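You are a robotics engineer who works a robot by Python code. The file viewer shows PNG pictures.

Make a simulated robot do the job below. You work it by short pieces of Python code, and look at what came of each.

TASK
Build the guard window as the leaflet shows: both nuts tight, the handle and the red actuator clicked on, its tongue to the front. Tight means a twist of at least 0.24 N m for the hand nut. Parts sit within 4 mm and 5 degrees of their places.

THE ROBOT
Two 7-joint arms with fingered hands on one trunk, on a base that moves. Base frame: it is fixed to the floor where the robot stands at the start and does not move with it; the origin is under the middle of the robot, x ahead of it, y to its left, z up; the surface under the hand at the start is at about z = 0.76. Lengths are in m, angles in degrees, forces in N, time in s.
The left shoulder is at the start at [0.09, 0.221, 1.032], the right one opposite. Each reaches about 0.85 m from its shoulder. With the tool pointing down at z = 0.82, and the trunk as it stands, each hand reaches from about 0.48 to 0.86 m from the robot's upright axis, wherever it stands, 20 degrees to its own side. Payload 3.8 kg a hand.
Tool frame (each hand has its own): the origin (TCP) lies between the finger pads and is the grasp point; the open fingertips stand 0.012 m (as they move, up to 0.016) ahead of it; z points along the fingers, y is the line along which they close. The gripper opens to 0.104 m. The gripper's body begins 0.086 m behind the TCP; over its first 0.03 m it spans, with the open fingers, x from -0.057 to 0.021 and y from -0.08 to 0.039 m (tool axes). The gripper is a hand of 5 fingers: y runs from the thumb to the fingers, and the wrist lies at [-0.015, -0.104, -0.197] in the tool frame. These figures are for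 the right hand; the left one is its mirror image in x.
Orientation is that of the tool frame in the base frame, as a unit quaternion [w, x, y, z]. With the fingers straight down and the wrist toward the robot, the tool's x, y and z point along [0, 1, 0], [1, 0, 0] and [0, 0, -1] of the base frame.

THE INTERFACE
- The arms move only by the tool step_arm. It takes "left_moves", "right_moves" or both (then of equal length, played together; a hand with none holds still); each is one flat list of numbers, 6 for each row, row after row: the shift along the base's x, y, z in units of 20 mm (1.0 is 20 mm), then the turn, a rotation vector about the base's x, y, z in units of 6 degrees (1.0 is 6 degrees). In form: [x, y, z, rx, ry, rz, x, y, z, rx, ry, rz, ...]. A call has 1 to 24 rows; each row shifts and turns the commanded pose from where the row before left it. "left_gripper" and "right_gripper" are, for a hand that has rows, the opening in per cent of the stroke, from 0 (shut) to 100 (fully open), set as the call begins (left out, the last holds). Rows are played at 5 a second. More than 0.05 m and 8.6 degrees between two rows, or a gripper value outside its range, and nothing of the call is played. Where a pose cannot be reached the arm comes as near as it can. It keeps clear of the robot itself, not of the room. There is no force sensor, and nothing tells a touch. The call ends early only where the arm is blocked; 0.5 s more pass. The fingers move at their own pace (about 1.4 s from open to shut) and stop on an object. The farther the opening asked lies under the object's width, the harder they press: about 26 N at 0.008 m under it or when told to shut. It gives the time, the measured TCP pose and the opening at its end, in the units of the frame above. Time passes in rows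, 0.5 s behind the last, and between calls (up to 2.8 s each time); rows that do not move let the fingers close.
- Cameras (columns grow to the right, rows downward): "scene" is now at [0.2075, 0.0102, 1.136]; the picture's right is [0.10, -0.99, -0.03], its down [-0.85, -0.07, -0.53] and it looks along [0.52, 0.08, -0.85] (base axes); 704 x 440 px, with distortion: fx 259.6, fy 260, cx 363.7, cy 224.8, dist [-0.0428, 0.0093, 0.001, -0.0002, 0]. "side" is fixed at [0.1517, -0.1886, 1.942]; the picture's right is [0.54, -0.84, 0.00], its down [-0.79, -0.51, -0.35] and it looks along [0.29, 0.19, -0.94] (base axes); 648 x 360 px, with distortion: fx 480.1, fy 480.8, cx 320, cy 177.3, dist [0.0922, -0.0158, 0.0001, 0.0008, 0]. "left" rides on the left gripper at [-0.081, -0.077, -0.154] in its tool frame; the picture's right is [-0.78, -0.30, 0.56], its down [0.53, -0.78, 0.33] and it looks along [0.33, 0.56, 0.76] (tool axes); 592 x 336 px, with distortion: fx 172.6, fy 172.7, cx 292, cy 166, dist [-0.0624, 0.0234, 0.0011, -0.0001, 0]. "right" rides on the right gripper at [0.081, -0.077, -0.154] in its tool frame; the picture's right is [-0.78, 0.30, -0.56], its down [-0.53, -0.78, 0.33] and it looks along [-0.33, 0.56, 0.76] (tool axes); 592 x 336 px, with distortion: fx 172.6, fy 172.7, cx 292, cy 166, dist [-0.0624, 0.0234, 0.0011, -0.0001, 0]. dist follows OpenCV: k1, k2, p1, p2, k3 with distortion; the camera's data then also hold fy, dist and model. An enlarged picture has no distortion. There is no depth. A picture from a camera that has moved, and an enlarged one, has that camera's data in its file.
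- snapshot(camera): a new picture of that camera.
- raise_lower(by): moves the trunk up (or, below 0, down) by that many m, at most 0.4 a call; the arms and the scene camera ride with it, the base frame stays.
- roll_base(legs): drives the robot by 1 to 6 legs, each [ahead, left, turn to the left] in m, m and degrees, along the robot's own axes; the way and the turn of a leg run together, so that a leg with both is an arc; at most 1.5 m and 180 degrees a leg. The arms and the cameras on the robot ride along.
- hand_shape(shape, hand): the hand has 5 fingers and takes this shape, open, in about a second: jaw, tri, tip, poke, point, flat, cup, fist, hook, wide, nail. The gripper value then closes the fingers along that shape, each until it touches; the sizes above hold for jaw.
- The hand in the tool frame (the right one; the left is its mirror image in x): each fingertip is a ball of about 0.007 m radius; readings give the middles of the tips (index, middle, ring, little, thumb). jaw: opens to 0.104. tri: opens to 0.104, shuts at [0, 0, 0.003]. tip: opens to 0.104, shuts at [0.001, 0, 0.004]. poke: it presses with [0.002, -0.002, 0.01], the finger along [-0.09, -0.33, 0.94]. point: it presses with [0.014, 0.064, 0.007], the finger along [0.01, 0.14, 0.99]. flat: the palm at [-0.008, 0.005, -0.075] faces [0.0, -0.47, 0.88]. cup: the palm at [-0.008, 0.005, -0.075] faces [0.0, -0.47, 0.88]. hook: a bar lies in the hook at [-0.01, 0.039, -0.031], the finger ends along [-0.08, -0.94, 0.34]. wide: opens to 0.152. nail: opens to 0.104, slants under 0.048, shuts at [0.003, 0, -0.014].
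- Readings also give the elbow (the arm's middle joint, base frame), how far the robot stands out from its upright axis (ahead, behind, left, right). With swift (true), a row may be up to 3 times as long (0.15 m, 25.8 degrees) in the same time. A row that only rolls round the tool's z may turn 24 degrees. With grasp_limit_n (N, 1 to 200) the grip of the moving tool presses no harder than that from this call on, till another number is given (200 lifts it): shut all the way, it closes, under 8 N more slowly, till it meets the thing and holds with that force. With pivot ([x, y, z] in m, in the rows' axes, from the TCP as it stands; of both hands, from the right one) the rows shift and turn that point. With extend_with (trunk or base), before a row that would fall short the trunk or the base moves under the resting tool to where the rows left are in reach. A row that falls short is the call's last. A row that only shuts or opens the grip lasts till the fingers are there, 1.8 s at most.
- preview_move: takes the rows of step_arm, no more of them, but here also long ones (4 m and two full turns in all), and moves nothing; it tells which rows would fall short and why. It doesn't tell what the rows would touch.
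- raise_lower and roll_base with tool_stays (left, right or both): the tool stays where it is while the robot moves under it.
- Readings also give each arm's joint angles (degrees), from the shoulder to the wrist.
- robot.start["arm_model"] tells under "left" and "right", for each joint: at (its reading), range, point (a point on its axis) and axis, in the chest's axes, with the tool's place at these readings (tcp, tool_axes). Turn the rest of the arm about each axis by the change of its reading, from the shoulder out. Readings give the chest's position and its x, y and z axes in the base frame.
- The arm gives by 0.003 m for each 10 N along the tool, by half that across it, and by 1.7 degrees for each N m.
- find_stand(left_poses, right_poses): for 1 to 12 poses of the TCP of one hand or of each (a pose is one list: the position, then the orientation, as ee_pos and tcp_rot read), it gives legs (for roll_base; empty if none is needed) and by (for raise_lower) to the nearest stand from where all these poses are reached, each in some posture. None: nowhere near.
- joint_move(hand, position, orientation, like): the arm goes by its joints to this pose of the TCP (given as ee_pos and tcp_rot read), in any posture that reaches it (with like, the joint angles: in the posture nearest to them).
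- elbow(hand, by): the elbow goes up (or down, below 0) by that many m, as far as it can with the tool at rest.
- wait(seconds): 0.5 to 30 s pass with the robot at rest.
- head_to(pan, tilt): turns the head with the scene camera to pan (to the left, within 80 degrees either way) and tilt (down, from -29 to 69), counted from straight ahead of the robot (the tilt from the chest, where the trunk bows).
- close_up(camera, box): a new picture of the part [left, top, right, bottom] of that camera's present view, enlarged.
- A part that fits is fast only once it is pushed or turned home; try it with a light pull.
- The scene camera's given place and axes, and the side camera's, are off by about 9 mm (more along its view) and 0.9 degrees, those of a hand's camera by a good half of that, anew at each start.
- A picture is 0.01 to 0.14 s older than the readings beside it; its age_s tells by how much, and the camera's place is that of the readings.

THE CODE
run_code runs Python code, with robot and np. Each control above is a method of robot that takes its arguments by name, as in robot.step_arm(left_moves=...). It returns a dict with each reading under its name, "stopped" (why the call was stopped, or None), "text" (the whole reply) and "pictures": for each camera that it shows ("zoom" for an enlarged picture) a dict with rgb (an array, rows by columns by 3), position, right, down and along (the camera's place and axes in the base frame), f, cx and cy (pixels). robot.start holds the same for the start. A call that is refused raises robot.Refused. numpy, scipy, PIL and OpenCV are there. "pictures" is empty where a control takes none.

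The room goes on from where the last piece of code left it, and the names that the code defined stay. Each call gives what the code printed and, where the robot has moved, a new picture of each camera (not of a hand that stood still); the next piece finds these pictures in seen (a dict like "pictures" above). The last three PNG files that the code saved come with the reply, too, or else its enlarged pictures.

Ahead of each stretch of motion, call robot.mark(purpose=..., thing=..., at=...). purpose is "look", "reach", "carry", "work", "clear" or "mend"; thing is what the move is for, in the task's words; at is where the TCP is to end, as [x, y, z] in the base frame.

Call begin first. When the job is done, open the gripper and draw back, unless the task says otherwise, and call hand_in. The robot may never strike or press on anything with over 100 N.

Request:
begin()

```text
The code runs in /workdir/runs/start0.
time: 0.0
left_ee_pos: [0.4847, 0.2651, 1.0127]
left_tcp_rot: [0.0, 0.707, 0.707, 0.0]
left_gripper_width: 0.1036
left_shape: jaw
left_fingertips: [[-0.0068, 0.0576, 0.0032], [0.0106, 0.0587, 0.0038], [0.029, 0.0601, 0.0008], [0.0431, 0.0572, -0.0196], [0.0006, -0.0593, 0.0019]]
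left_joint angles: [73.5, 53.5, -15.0, 123.9, 64.6, -115.1, 39.5]
left_elbow: [0.257, 0.4521, 0.9565]
right_ee_pos: [0.4862, -0.1012, 1.0578]
right_tcp_rot: [0.0, 0.707, 0.707, -0.001]
right_gripper_width: 0.1038
right_shape: jaw
right_fingertips: [[0.0059, 0.0578, 0.0036], [-0.011, 0.0589, 0.0035], [-0.0278, 0.0596, -0.0001], [-0.0431, 0.0572, -0.0195], [-0.0002, -0.0586, 0.0019]]
right_joint angles: [108.3, 36.7, -50.8, 115.5, 70.1, -115.2, 64.7]
right_elbow: [0.3384, -0.3757, 1.0611]
trunk travel left (down, up): [-0.125, 0.331]
robot x, y, heading: [0.0032, 0.0032, 0.0]
stands out: [0.563, 0.316, 0.532, 0.451]
chest position: [0.0525, -0.0008, 1.0443]
chest axes: [[0.9593, 0.0, -0.2826], [0.0, 1.0, 0.0], [0.2826, 0.0, 0.9593]]
head pan, tilt: [6.2, 41.9]
at 0 s; pictures: scene, right, left, side
```

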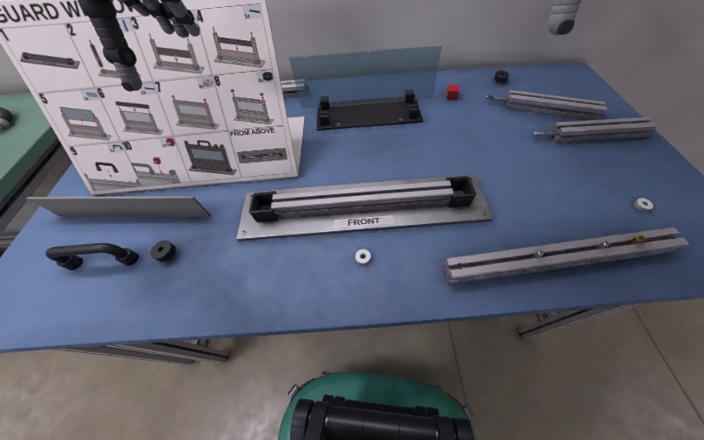

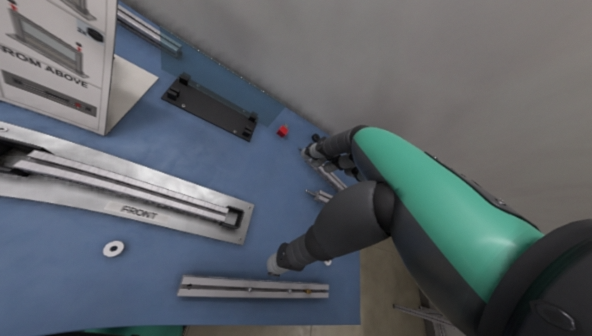

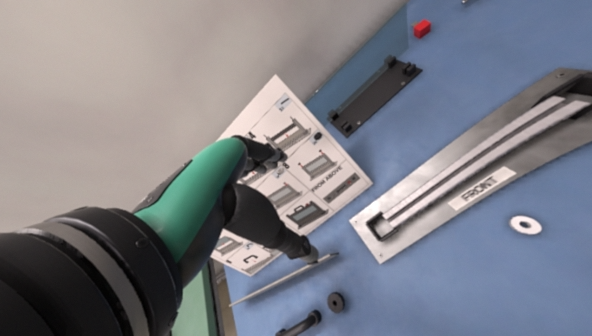

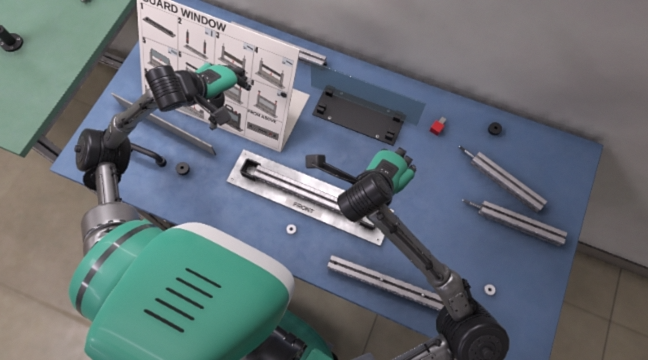

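```python
import os
from PIL import Image
print(os.getcwd())
print(robot.start.keys())
print(robot.start['text'])
print(robot.start['arm_model'])
def save(p,name,scale=1):
    im=Image.fromarray(p['rgb'])
    if scale!=1: im=im.resize((int(im.width*scale),int(im.height*scale)),Image.LANCZOS)
    im.save(name)
r=robot.close_up(camera='scene',box=[0,0,300,200])
print(r['text'])
z=r['pictures']['zoom']; print({k:v for k,v in z.items() if k!='rgb'}, z['rgb'].shape)
save(z,'a.png')
```

```text
/workdir/runs/start0
dict_keys(['stopped', 'text', 'time', 'left_ee_pos', 'left_tcp_rot', 'left_gripper_width', 'left_shape', 'left_fingertips', 'left_joint angles', 'left_elbow', 'right_ee_pos', 'right_tcp_rot', 'right_gripper_width', 'right_shape', 'right_fingertips', 'right_joint angles', 'right_elbow', 'trunk travel left (down, up)', 'robot x, y, heading', 'stands out', 'chest position', 'chest axes', 'head pan, tilt', 'pictures', 'arm_model'])
time: 0.0
left_ee_pos: [0.4847, 0.2651, 1.0127]
left_tcp_rot: [0.0, 0.707, 0.707, 0.0]
left_gripper_width: 0.1036
left_shape: jaw
left_fingertips: [[-0.0068, 0.0576, 0.0032], [0.0106, 0.0587, 0.0038], [0.029, 0.0601, 0.0008], [0.0431, 0.0572, -0.0196], [0.0006, -0.0593, 0.0019]]
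left_joint angles: [73.5, 53.5, -15.0, 123.9, 64.6, -115.1, 39.5]
left_elbow: [0.257, 0.4521, 0.9565]
right_ee_pos: [0.4862, -0.1012, 1.0578]
right_tcp_rot: [0.0, 0.707, 0.707, -0.001]
right_gripper_width: 0.1038
right_shape: jaw
right_fingertips: [[0.0059, 0.0578, 0.0036], [-0.011, 0.0589, 0.0035], [-0.0278, 0.0596, -0.0001], [-0.0431, 0.0572, -0.0195], [-0.0002, -0.0586, 0.0019]]
right_joint angles: [108.3, 36.7, -50.8, 115.5, 70.1, -115.2, 64.7]
right_elbow: [0.3384, -0.3757, 1.0611]
trunk travel left (down, up): [-0.125, 0.331]
robot x, y, heading: [0.0032, 0.0032, 0.0]
stands out: [0.563, 0.316, 0.532, 0.451]
chest position: [0.0525, -0.0008, 1.0443]
chest axes: [[0.9593, 0.0, -0.2826], [0.0, 1.0, 0.0], [0.2826, 0.0, 0.9593]]
head pan, tilt: [6.2, 41.9]
{'left': {'at': [73.48, 53.48, -15.01, 123.89, 64.62, -115.14, 39.52], 'range': [[-66.0, 170.0], [-23.0, 147.0], [-147.0, 147.0], [2.0, 144.0], [-164.0, 164.0], [-115.0, 115.0], [-172.0, 172.0]], 'point': [[0.0396, 0.152, 0.0002], [0.0396, 0.2211, 0.0002], [0.0896, 0.2915, -0.0146], [0.2203, 0.4512, -0.0235], [0.25, 0.4079, 0.072], [0.2667, 0.2794, 0.2536], [0.3109, 0.2794, 0.2208]], 'axis': [[0.0, -1.0, 0.0], [0.2841, 0.0, 0.9588], [-0.5706, -0.8036, 0.169], [0.6706, -0.5748, -0.4688], [-0.0752, 0.5761, -0.8139], [-0.3793, -0.7714, -0.511], [-0.8029, -0.0001, 0.5961]], 'slides': [False, False, False, False, False, False, False], 'tcp': [0.4227, 0.2644, 0.0939], 'tool_axes': [[0.0, 1.0, 0.0001], [0.9593, 0.0, 0.2825], [0.2825, 0.0001, -0.9593]]}, 'right': {'at': [108.28, 36.69, -50.79, 115.53, 70.1, -115.17, 64.69], 'range': [[-66.0, 170.0], [-23.0, 147.0], [-147.0, 147.0], [2.0, 144.0], [-164.0, 164.0], [-115.0, 115.0], [-172.0, 172.0]], 'point': [[0.0396, -0.1521, 0.0002], [0.0396, -0.2211, 0.0002], [0.1063, -0.2735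, 0.0222], [0.2691, -0.3772, 0.0957], [0.2808, -0.2994, 0.1712], [0.2561, -0.1169, 0.297], [0.3003, -0.1169, 0.2642]], 'axis': [[0.0, -1.0, 0.0], [0.314, 0.0, -0.9494], [0.7613, -0.5975, 0.2518], [-0.6019, -0.5069, 0.617], [-0.1107, 0.8182, 0.5642], [0.5388, -0.4276, 0.7258], [0.8029, -0.0001, -0.5961]], 'slides': [False, False, False, False, False, False, False], 'tcp': [0.4121, -0.1019, 0.1373], 'tool_axes': [[0.0002, 1.0, 0.0001], [0.9593, -0.0002, 0.2825], [0.2825, 0.0, -0.9593]]}}
2.09 times; it has an f, cx and cy of its own
{'position': array([0.2075, 0.0102, 1.136 ]), 'right': array([ 0.1039, -0.9941, -0.0306]), 'down': array([-0.8468, -0.0723, -0.5269]), 'along': array([ 0.5216,  0.0806, -0.8494]), 'f': 542.7, 'cx': 806.1, 'cy': 493.5, 'age_s': 0.031} (442, 704, 3)
at 0 s; pictures: a.png
```

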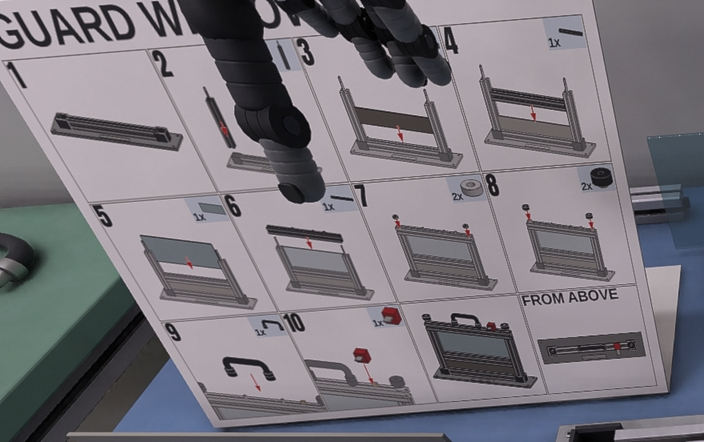

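```python
def cu(cam,box,name,scale=1.4):
    r=robot.close_up(camera=cam,box=box)
    z=r['pictures']['zoom']
    save(z,name,scale)
    return z
z1=cu('scene',[10,20,150,108],'a.png')
z2=cu('scene',[140,0,290,94],'b.png')
z3=cu('scene',[45,80,185,168],'c.png')
```

```text
at 0 s; pictures: a.png, b.png, c.png
```

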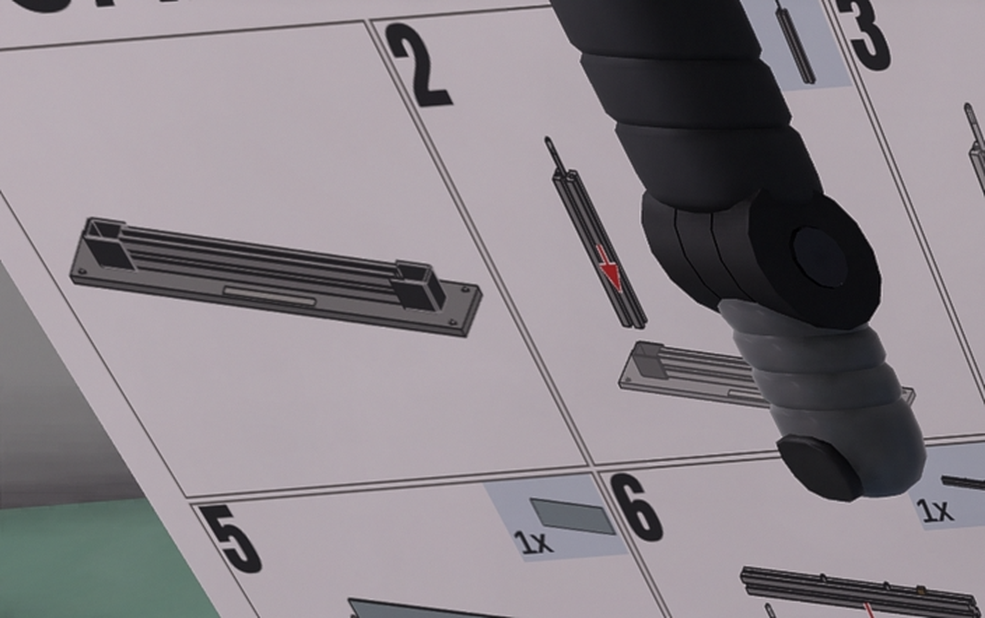

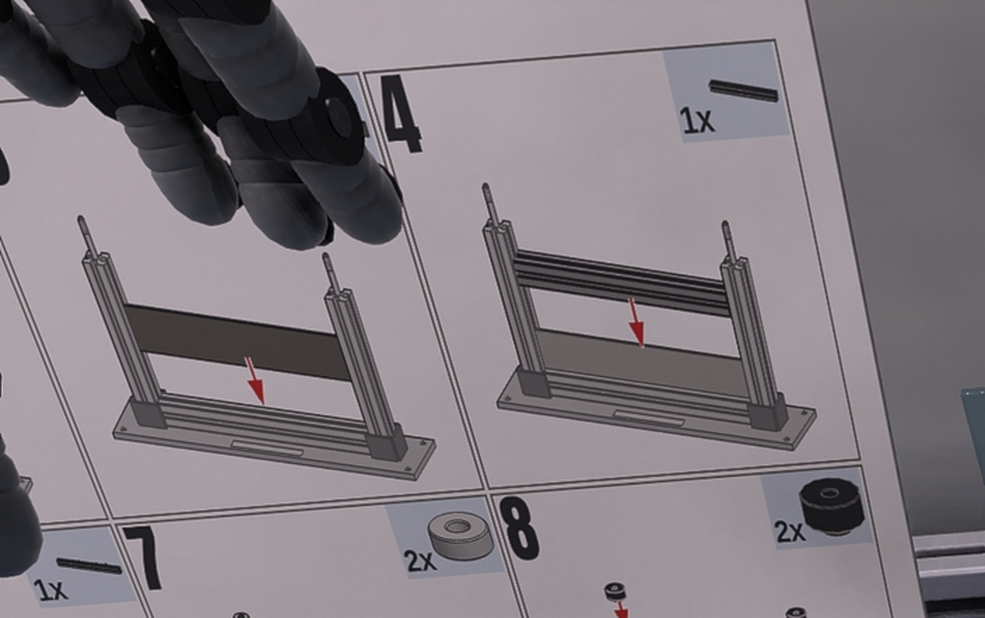

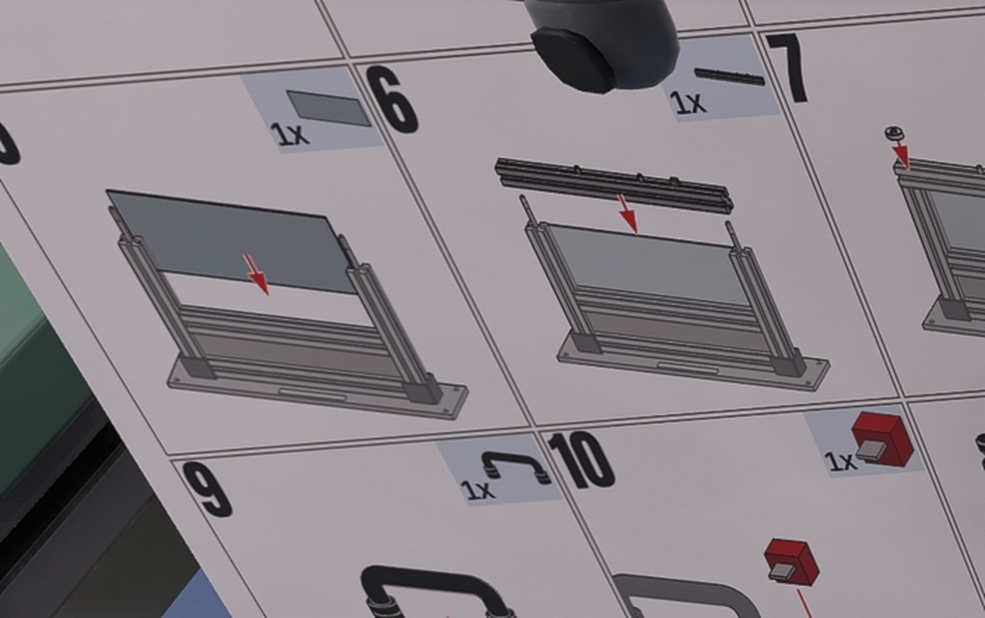

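```python
z1=cu('scene',[165,65,285,140],'a.png')
z2=cu('scene',[175,118,295,193],'b.png')
z3=cu('scene',[68,128,188,203],'c.png')
```

```text
at 0 s; pictures: a.png, b.png, c.png
```

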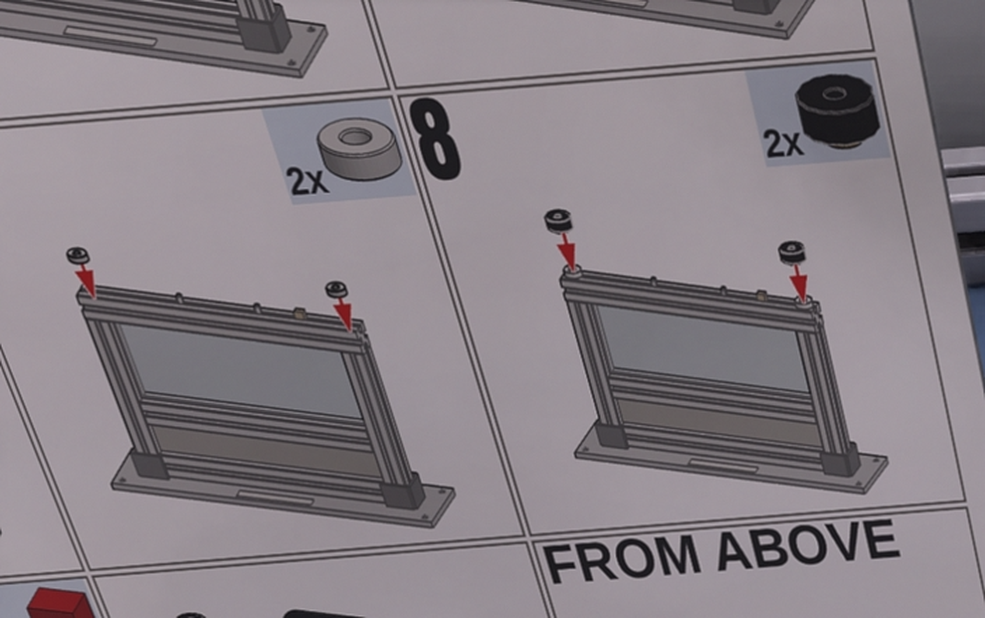

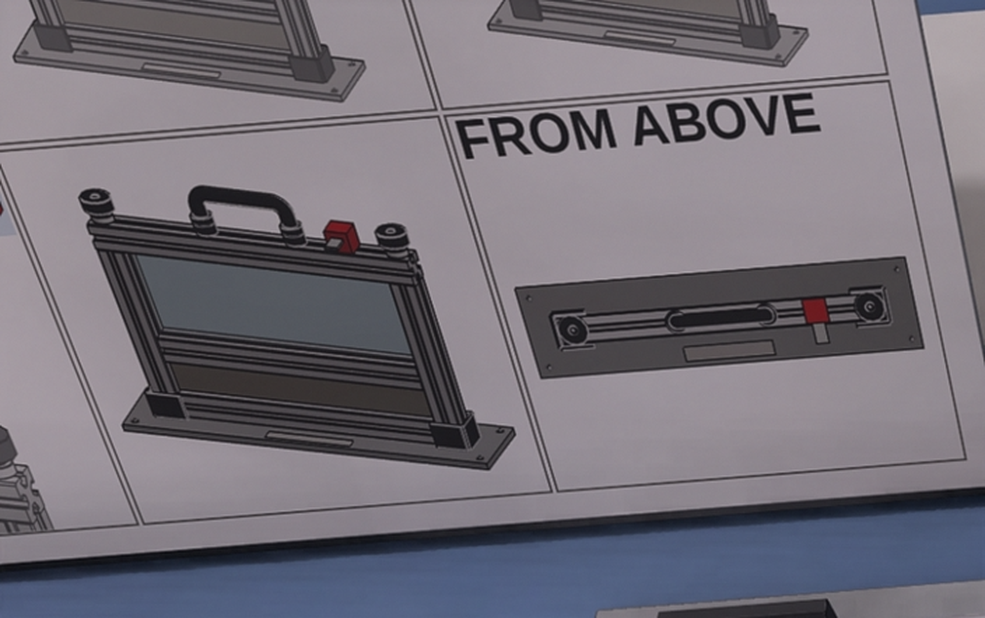

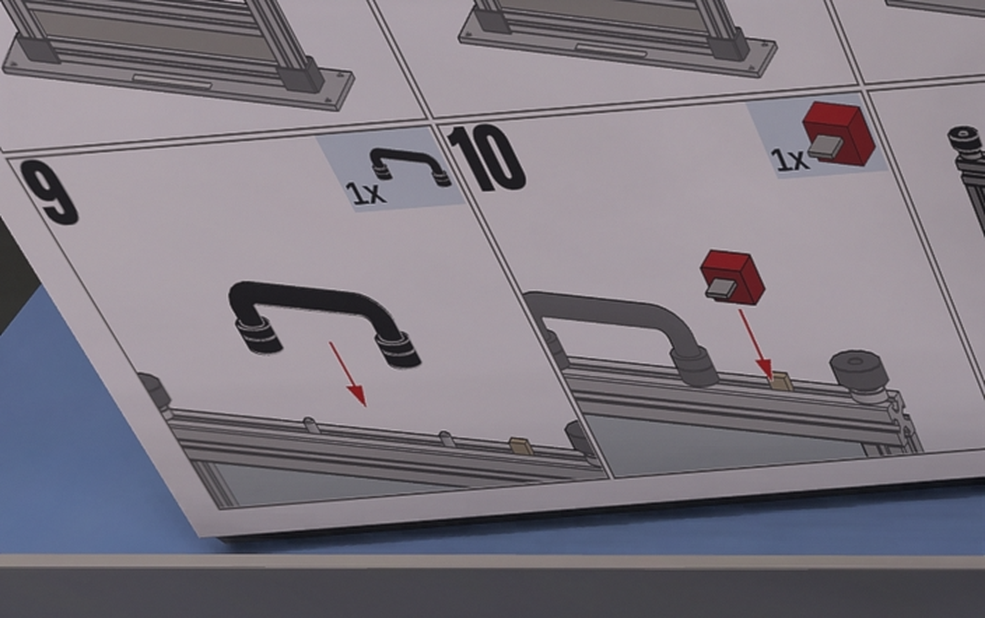

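```python
z1=cu('scene',[225,135,505,290],'a.png')
z2=cu('scene',[430,40,680,190],'b.png')
z3=cu('scene',[425,170,704,320],'c.png')
```

```text
at 0 s; pictures: a.png, b.png, c.png
```

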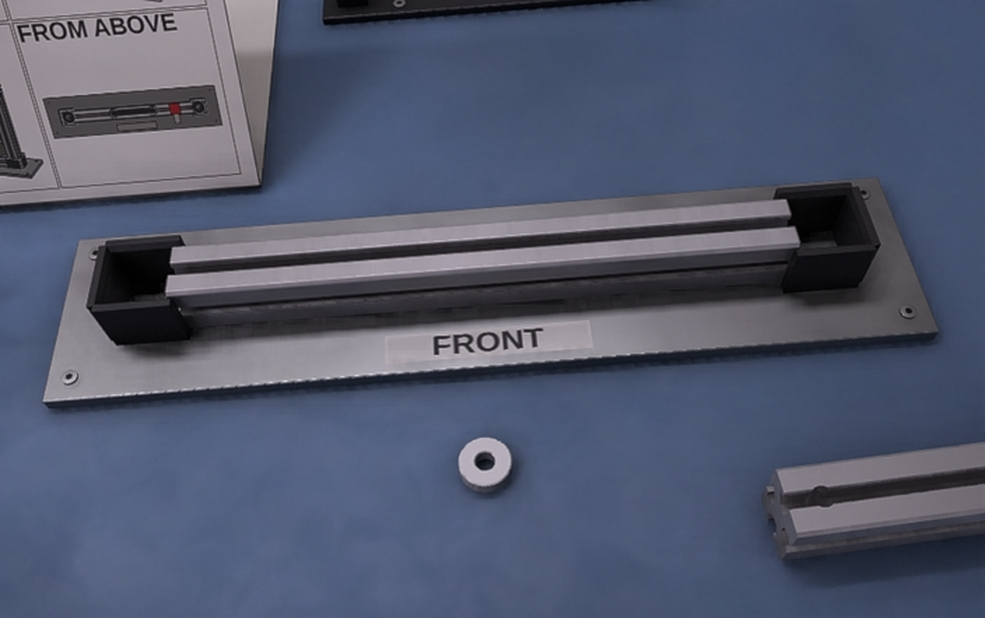

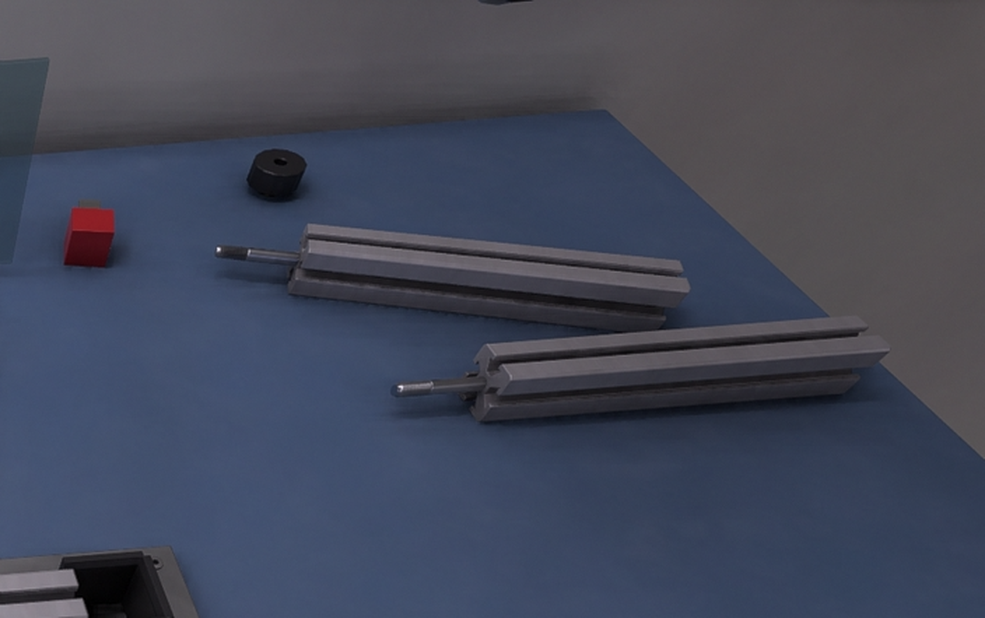

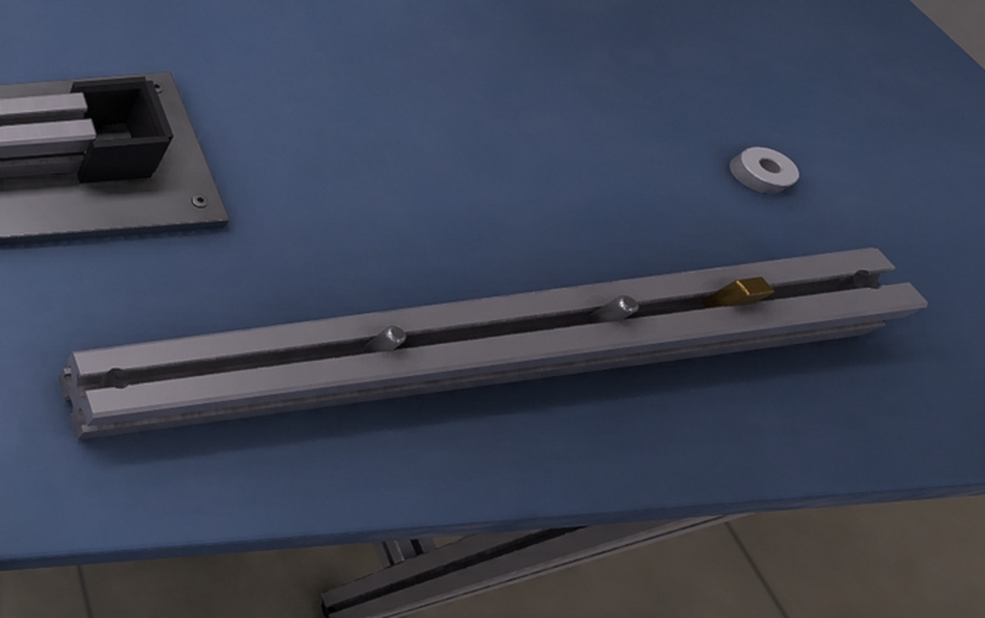

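```python
z1=cu('scene',[265,30,475,160],'a.png')
z2=cu('scene',[10,170,230,300],'b.png')
z3=cu('side',[250,20,470,160],'c.png')
```

```text
at 0 s; pictures: a.png, b.png, c.png
```

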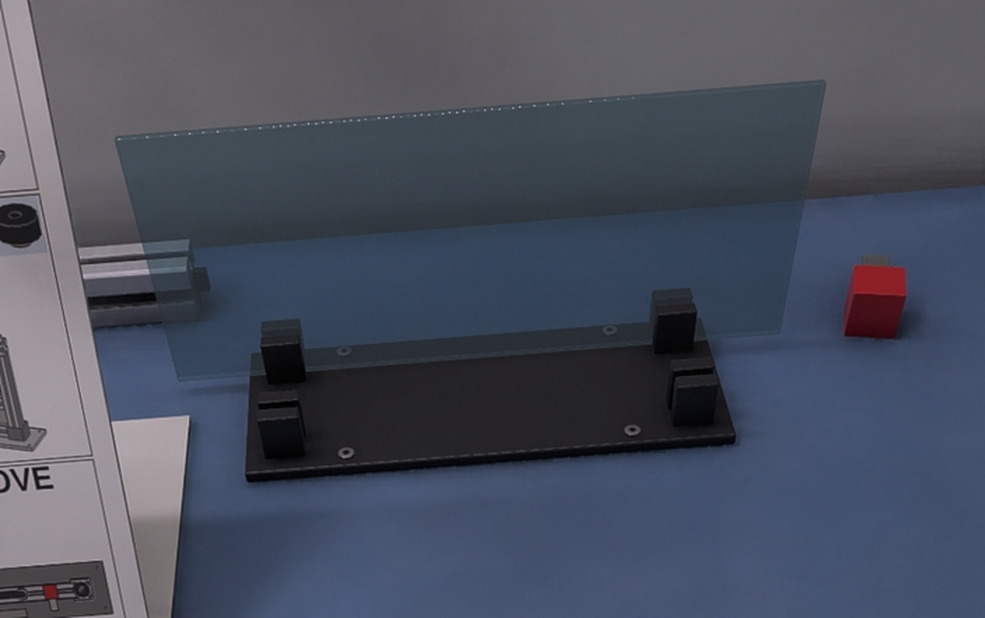

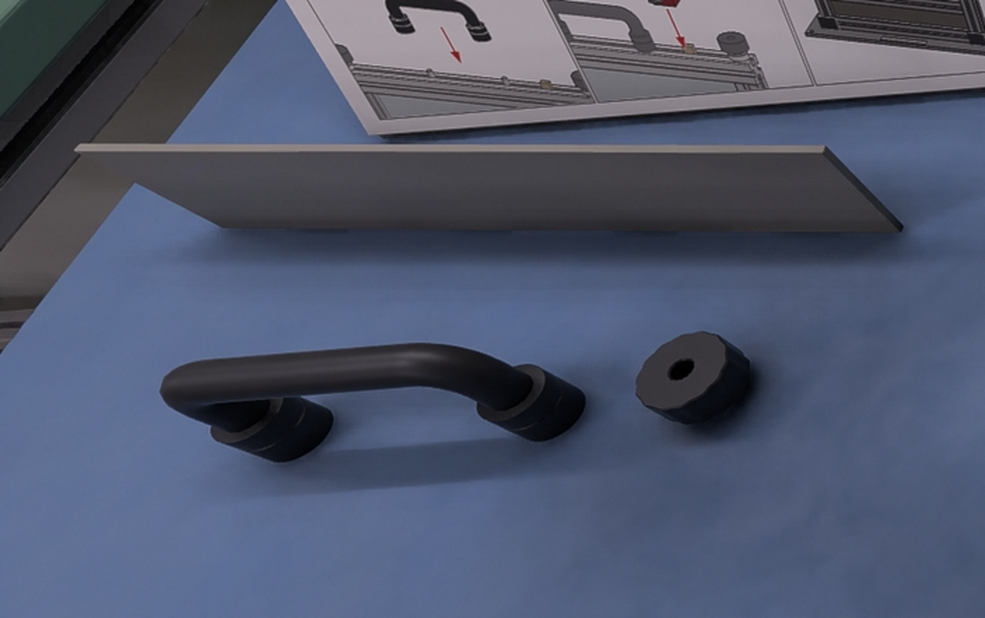

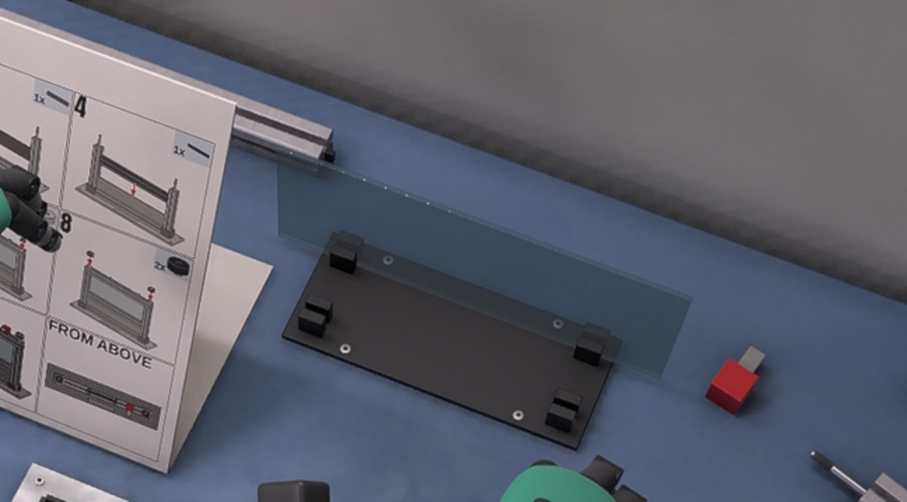

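```python
for c in ['scene','side','left','right']:
    print(c,{k:v for k,v in robot.start['pictures'][c].items() if k!='rgb'})
z1=cu('side',[200,120,420,260],'a.png')
z2=cu('side',[420,100,620,260],'b.png')
z3=cu('side',[80,0,320,200],'c.png')
```

```text
scene {'position': array([0.2075, 0.0102, 1.136 ]), 'right': array([ 0.1039, -0.9941, -0.0306]), 'down': array([-0.8468, -0.0723, -0.5269]), 'along': array([ 0.5216,  0.0806, -0.8494]), 'f': 259.6, 'cx': 363.7, 'cy': 224.8, 'fy': 260.0, 'dist': array([-0.0428,  0.0093,  0.001 , -0.0002,  0.    ]), 'model': 'radial', 'age_s': 0.031}
side {'position': array([ 0.1517, -0.1886,  1.942 ]), 'right': array([ 0.5441, -0.839 ,  0.    ]), 'down': array([-0.7858, -0.5097, -0.3503]), 'along': array([ 0.2939,  0.1906, -0.9367]), 'f': 480.1, 'cx': 320.0, 'cy': 177.3, 'fy': 480.8, 'dist': array([ 0.0922, -0.0158,  0.0001,  0.0008,  0.    ]), 'model': 'radial', 'age_s': 0.027}
left {'position': array([0.4101, 0.1826, 1.1669]), 'right': array([-0.2971, -0.7757, -0.5568]), 'down': array([-0.777 ,  0.5353, -0.3312]), 'along': array([ 0.555 ,  0.3342, -0.7618]), 'f': 172.6, 'cx': 292.0, 'cy': 166.0, 'fy': 172.7, 'dist': array([-0.0624,  0.0234,  0.0011, -0.0001,  0.    ]), 'model': 'radial', 'age_s': 0.03}
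right {'position': array([ 0.4095, -0.0217,  1.2121]), 'right': array([ 0.2972, -0.7759,  0.5564]), 'down': array([-0.7779, -0.5347, -0.3302]), 'along': array([ 0.5537, -0.3347, -0.7624]), 'f': 172.6, 'cx': 292.0, 'cy': 166.0, 'fy': 172.7, 'dist': array([-0.0624,  0.0234,  0.0011, -0.0001,  0.    ]), 'model': 'radial', 'age_s': 0.035}
at 0 s; pictures: a.png, b.png, c.png
```

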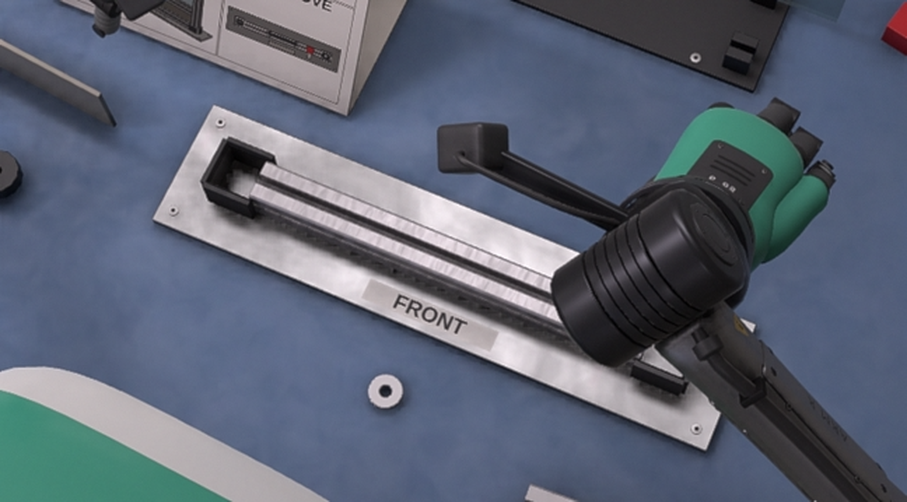

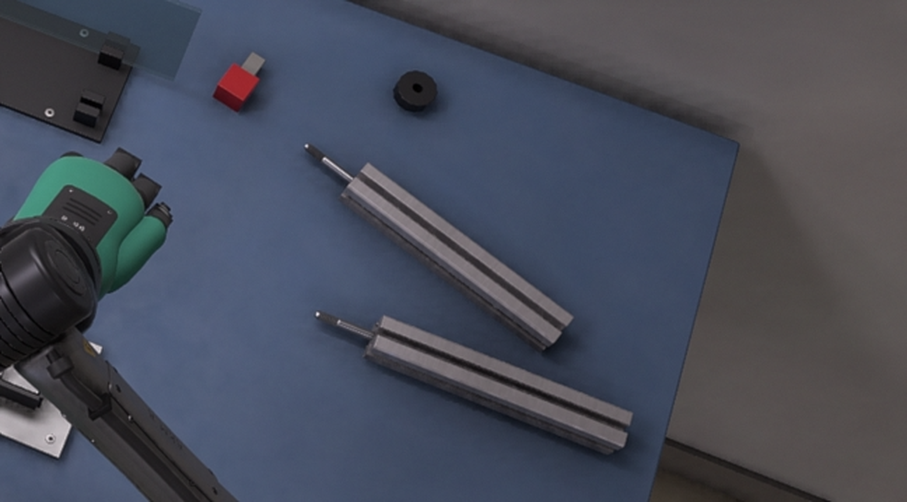

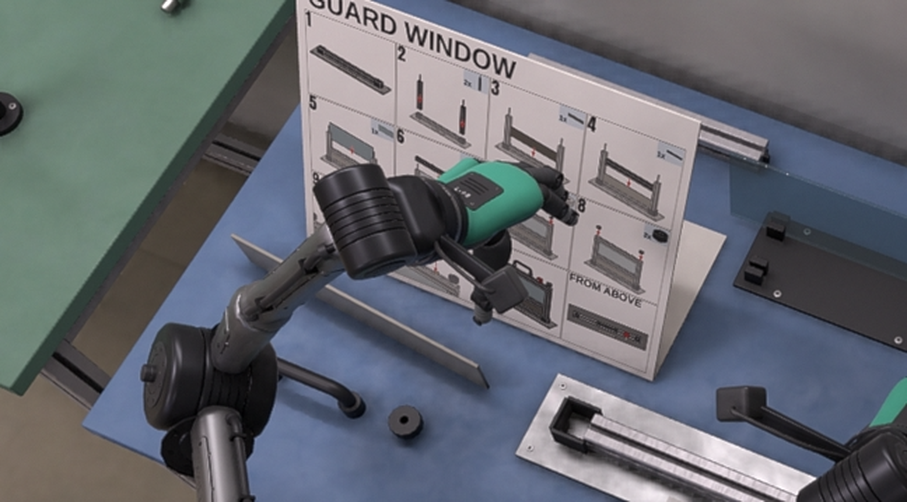

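```python
import time, cv2
from scipy.spatial.transform import Rotation as Rot
from scipy.optimize import least_squares
from PIL import ImageDraw
np.set_printoptions(precision=4,suppress=True,linewidth=150)
CAL={c:np.zeros(6) for c in ['scene','side','left','right']}  # dt (cam axes), rotvec (cam axes)
def campose(p,cal=None):
    R=np.array([p['right'],p['down'],p['along']],float).T
    U,_,Vt=np.linalg.svd(R); R=U@Vt
    c=(cal or CAL)[p['cam']]
    t=np.array(p['position'],float)+R@c[:3]
    R=R@Rot.from_rotvec(c[3:6]).as_matrix()
    return t,R
def proj(p,X,cal=None):
    t,R=campose(p,cal)
    Y=(np.atleast_2d(X)-t)@R
    x=Y[:,0]/Y[:,2]; y=Y[:,1]/Y[:,2]
    if 'dist' in p:
        k1,k2,p1,p2,k3=p['dist']; r2=x*x+y*y
        d=1+k1*r2+k2*r2*r2+k3*r2**3
        x,y=x*d+2*p1*x*y+p2*(r2+2*x*x), y*d+p1*(r2+2*y*y)+2*p2*x*y
    o=np.stack([p['f']*x+p['cx'],p.get('fy',p['f'])*y+p['cy']],1)
    return o if np.ndim(X)>1 else o[0]
def ray(p,u,v,cal=None):
    t,R=campose(p,cal)
    if 'dist' in p:
        K=np.array([[p['f'],0,p['cx']],[0,p['fy'],p['cy']],[0,0,1.]])
        xy=cv2.undistortPointsIter(np.array([[[u,v]]],float),K,np.array(p['dist']),None,None,(3,50,1e-9))[0,0]
    else: xy=[(u-p['cx'])/p['f'],(v-p['cy'])/p['f']]
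    d=R@np.array([xy[0],xy[1],1.]); return t,d/np.linalg.norm(d)
def onz(p,u,v,z):
    t,d=ray(p,u,v); return t+d*(z-t[2])/d[2]
def onx(p,u,v,x):
    t,d=ray(p,u,v); return t+d*(x-t[0])/d[0]
def tri(obs):
    A=np.zeros((3,3));b=np.zeros(3)
    rs=[ray(*o) for o in obs]
    for t,d in rs:
        M=np.eye(3)-np.outer(d,d);A+=M;b+=M@t
    X=np.linalg.solve(A,b)
    return X,[round(float(np.linalg.norm(np.cross(X-t,d)))*1000,2) for t,d in rs]
S0={c:dict(robot.start['pictures'][c],cam=c) for c in CAL}
t0=time.time()
r=robot.close_up(camera='scene',box=[300,200,417,273]); print(time.time()-t0, r['text'], r['pictures']['zoom']['f'])
r=robot.close_up(camera='scene',box=[300,200,340,225]); print(time.time()-t0, r['text'], r['pictures']['zoom']['f'])
for n,a,b in [('washer1',(363,255.5),(291.5,229)),('washer2',(645,204),(490,289.5)),('nutL',(162,249),(183,168)),('nutR',(502,73.5),(495,128)),('plateFL',(237,238),(227,181)),('plateFR',(492,219.5),(381,246)),('act',(453.5,88),(437,126)),('tblBR',(586,63),(602,143))]:
    print(n,tri([(S0['scene'],*a),(S0['side'],*b)]))
```

```text
1.4788246154785156 6.00 times; it has an f, cx and cy of its own 1557.1
3.000119209289551 14.60 times; it has an f, cx and cy of its own 3790.9
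washer1 (array([0.3616, 0.0337, 0.798 ]), [4.57, 4.57])
washer2 (array([ 0.5055, -0.4363,  0.7758]), [6.98, 6.98])
nutL (array([0.346 , 0.3522, 0.7913]), [3.19, 3.19])
nutR (array([ 0.884 , -0.2589,  0.7891]), [7.01, 7.01])
plateFL (array([0.376 , 0.2363, 0.7944]), [1.54, 1.54])
plateFR (array([ 0.4545, -0.1704,  0.7713]), [6.41, 6.41])
act (array([ 0.8041, -0.1308,  0.7932]), [5.11, 5.11])
tblBR (array([ 0.9999, -0.5104,  0.7707]), [3.31, 3.31])
at 0 s; pictures: 018_zoom.png, 019_zoom.png
```

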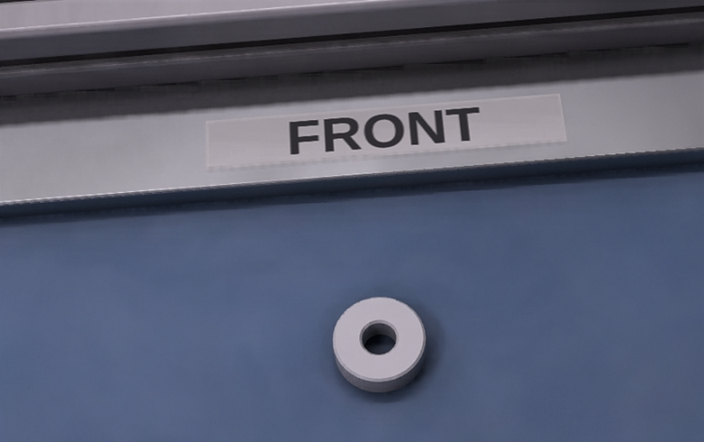

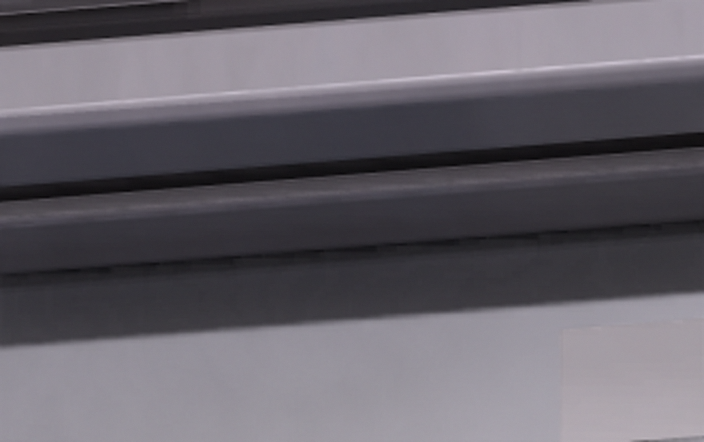

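```python
SZ={'scene':(704,440),'side':(648,360),'left':(592,336),'right':(592,336)}
def hires(cam,box=None,k=6.0):
    W,H=SZ[cam]
    if box is None: box=[0,0,W,H]
    tw,th=W/k,H/k
    nx=max(1,int(np.ceil((box[2]-box[0]-tw)/(tw*0.9)))+1); ny=max(1,int(np.ceil((box[3]-box[1]-th)/(th*0.9)))+1)
    xs=np.linspace(box[0],box[2]-tw,nx) if nx>1 else [np.clip((box[0]+box[2]-tw)/2,0,W-tw)]
    ys=np.linspace(box[1],box[3]-th,ny) if ny>1 else [np.clip((box[1]+box[3]-th)/2,0,H-th)]
    T=[]
    for y in ys:
        for x in xs:
            b=[max(0,int(round(x))),max(0,int(round(y))),min(W,int(round(x+tw))),min(H,int(round(y+th)))]
            T.append(robot.close_up(camera=cam,box=b)['pictures']['zoom'])
    F=float(np.max([t['f'] for t in T]))
    ex=np.array([[(-t['cx'])/t['f'],(-t['cy'])/t['f'],(t['rgb'].shape[1]-t['cx'])/t['f'],(t['rgb'].shape[0]-t['cy'])/t['f']] for t in T])
    cx=-ex[:,0].min()*F; cy=-ex[:,1].min()*F
    Wd=int(ex[:,2].max()*F+cx); Hd=int(ex[:,3].max()*F+cy)
    acc=np.zeros((Hd,Wd,3),np.float32); wt=np.zeros((Hd,Wd),np.float32)
    for t in T:
        s=F/t['f']; M=np.array([[s,0,cx-s*t['cx']],[0,s,cy-s*t['cy']]])
        h,w=t['rgb'].shape[:2]
        m=np.minimum.outer(np.minimum(np.arange(h),h-1-np.arange(h)),np.minimum(np.arange(w),w-1-np.arange(w))).astype(np.float32)
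        m=np.clip(m,0,30)**2
        a=cv2.warpAffine(t['rgb'].astype(np.float32),M,(Wd,Hd),flags=cv2.INTER_CUBIC,borderMode=cv2.BORDER_REPLICATE); mm=cv2.warpAffine(m,M,(Wd,Hd))
        acc+=a*mm[...,None]; wt+=mm
    img=np.clip(acc/np.maximum(wt,1e-6)[...,None],0,255).astype(np.uint8)
    o={k_:T[0][k_] for k_ in ['position','right','down','along']}
    o.update(rgb=img,f=F,cx=cx,cy=cy,cam=cam)
    return o
H0={}
t0=time.time()
H0['scene']=hires('scene',[0,0,704,330])
print(time.time()-t0,H0['scene']['rgb'].shape)
save(H0['scene'],'a.png',0.25)
```

```text
66.69536137580872 (2073, 4407, 3)
at 0 s; pictures: a.png
```

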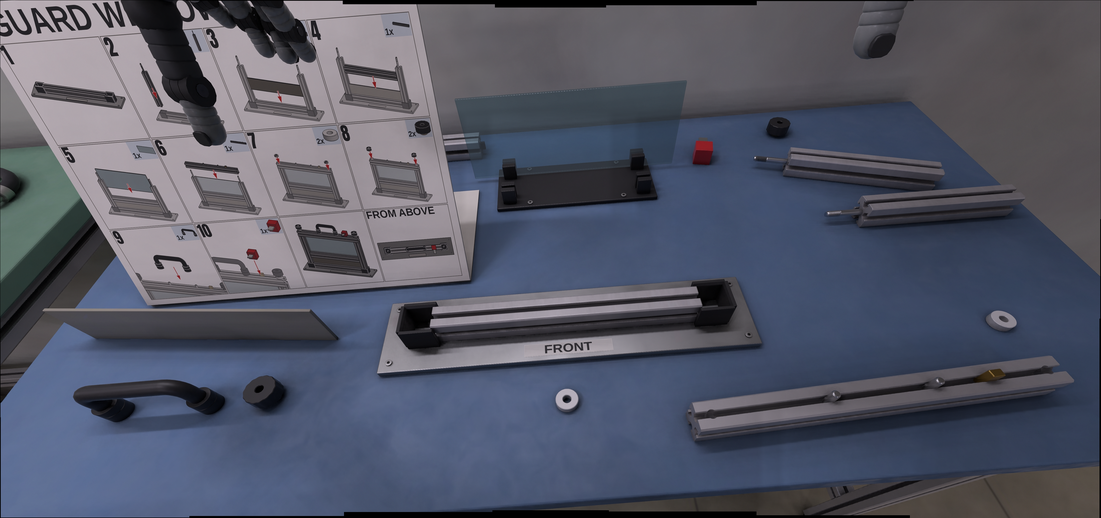

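```python
t0=time.time()
H0['side']=hires('side',[60,0,620,330])
H0['right']=hires('right',[0,0,380,336])
H0['left']=hires('left',[200,0,592,336])
print(time.time()-t0)
save(H0['side'],'a.png',0.25);save(H0['right'],'b.png',0.3);save(H0['left'],'c.png',0.3)
for c in H0: print(c,H0[c]['rgb'].shape,H0[c]['f'],H0[c]['cx'],H0[c]['cy'])
```

```text
132.90697646141052
scene (2073, 4407, 3) 1543.3 2274.0864355689523 1410.185175202156
side (1987, 3339, 3) 2920.5 1556.8291100017216 1066.4667999724195
right (2065, 2312, 3) 1017.3 1756.3604155623873 1024.2995236583042
left (2065, 2377, 3) 1017.3 580.1007821583341 1024.3467884130982
at 0 s; pictures: a.png, b.png, c.png
```

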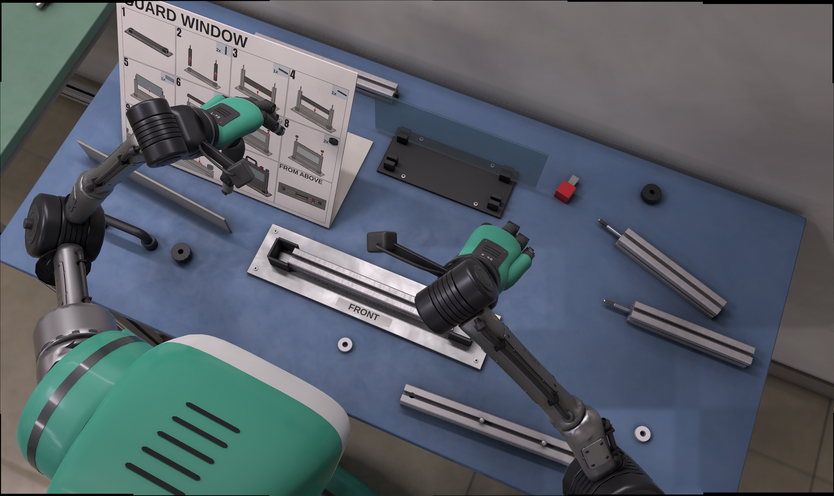

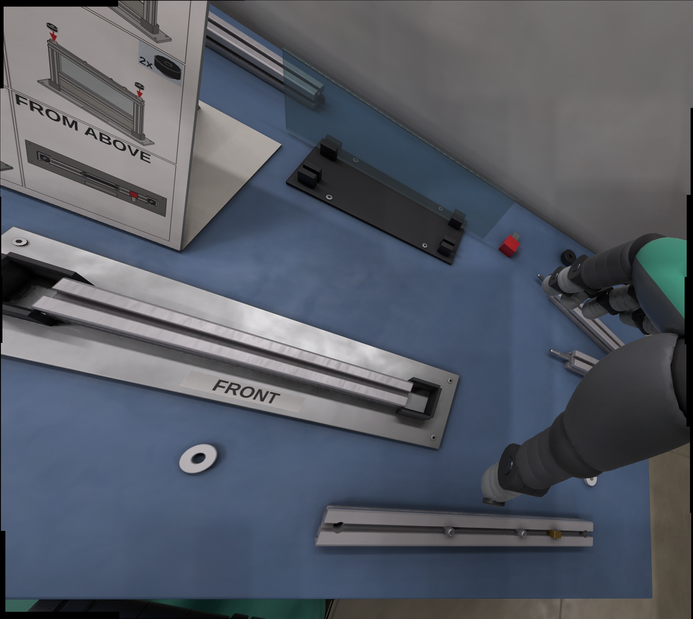

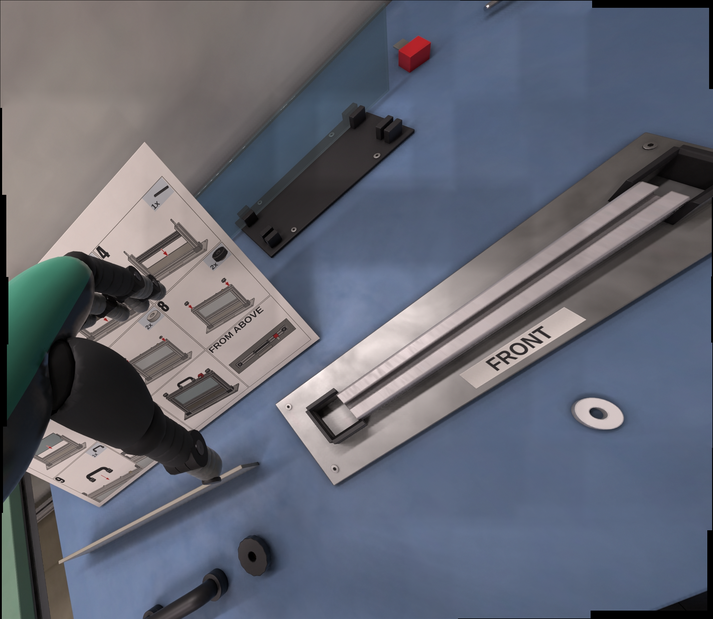

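```python
def tiles(items,name,half=30,out=150,cols=7):
    # items: (label,pic,u,v)
    n=len(items); rows=(n+cols-1)//cols
    M=Image.new('RGB',(min(cols,n)*out,rows*out))
    for i,(lab,p,u,v) in enumerate(items):
        s=out/(2*half)
        A=np.array([[s,0,out/2-s*u],[0,s,out/2-s*v]])
        a=cv2.warpAffine(p['rgb'],A,(out,out),flags=cv2.INTER_CUBIC).astype(np.float32)
        lo,hi=np.percentile(a,0.5),np.percentile(a,99.8); a=np.clip((a-lo)/(hi-lo+1)*255,0,255).astype(np.uint8)
        im=Image.fromarray(a); d=ImageDraw.Draw(im); c=out//2
        for a0,a1 in [(3,9),(-9,-3),(30,40),(-40,-30)]:
            d.line([c+a0,c,c+a1,c],fill=(255,0,0)); d.line([c,c+a0,c,c+a1],fill=(255,0,0))
        d.text((2,2),lab,fill=(255,255,0)); d.rectangle([0,0,out-1,out-1],outline=(0,0,0))
        M.paste(im,((i%cols)*out,(i//cols)*out))
    M.save(name)
F0={'scene':dict(pFL=(389,362),pBL=(397,307),pFR=(748,336),pBR=(733,283),rFL=(530,202),rFR=(622,195),w1=(567,399),w2=(1003,319),nL=(261,388),nR=(779,121),rBL=(530,172),rBR=(615,166)),
'side':dict(pFL=(255,269),pBL=(276,231),pFR=(476,360),rFL=(403,176),rFR=(488,205),rBL=(420,139),rBR=(504,168),w1=(345,344),w2=(643,433),nL=(181,253),nR=(652,193)),
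'right':dict(pBL=(20,241),pBR=(451,381),pFR=(433,437),rFL=(329,197),rFR=(424,245),rBL=(356,160),w1=(198,458)),
'left':dict(pFL=(335,468),pBL=(290,407),pBR=(650,146),rFL=(293,229),rFR=(376,155),w1=(598,413),nL=(252,556))}
sc={'scene':4,'side':4,'right':1/0.3,'left':1/0.3}
OB=[[n,H0[c],(u+0.5)*sc[c]-0.5,(v+0.5)*sc[c]-0.5] for c in F0 for n,(u,v) in F0[c].items()]
tiles([(f"{i} {o[1]['cam']} {o[0]}",*o[1:]) for i,o in enumerate(OB)],'a.png')
```

```text
at 0 s; pictures: a.png
```

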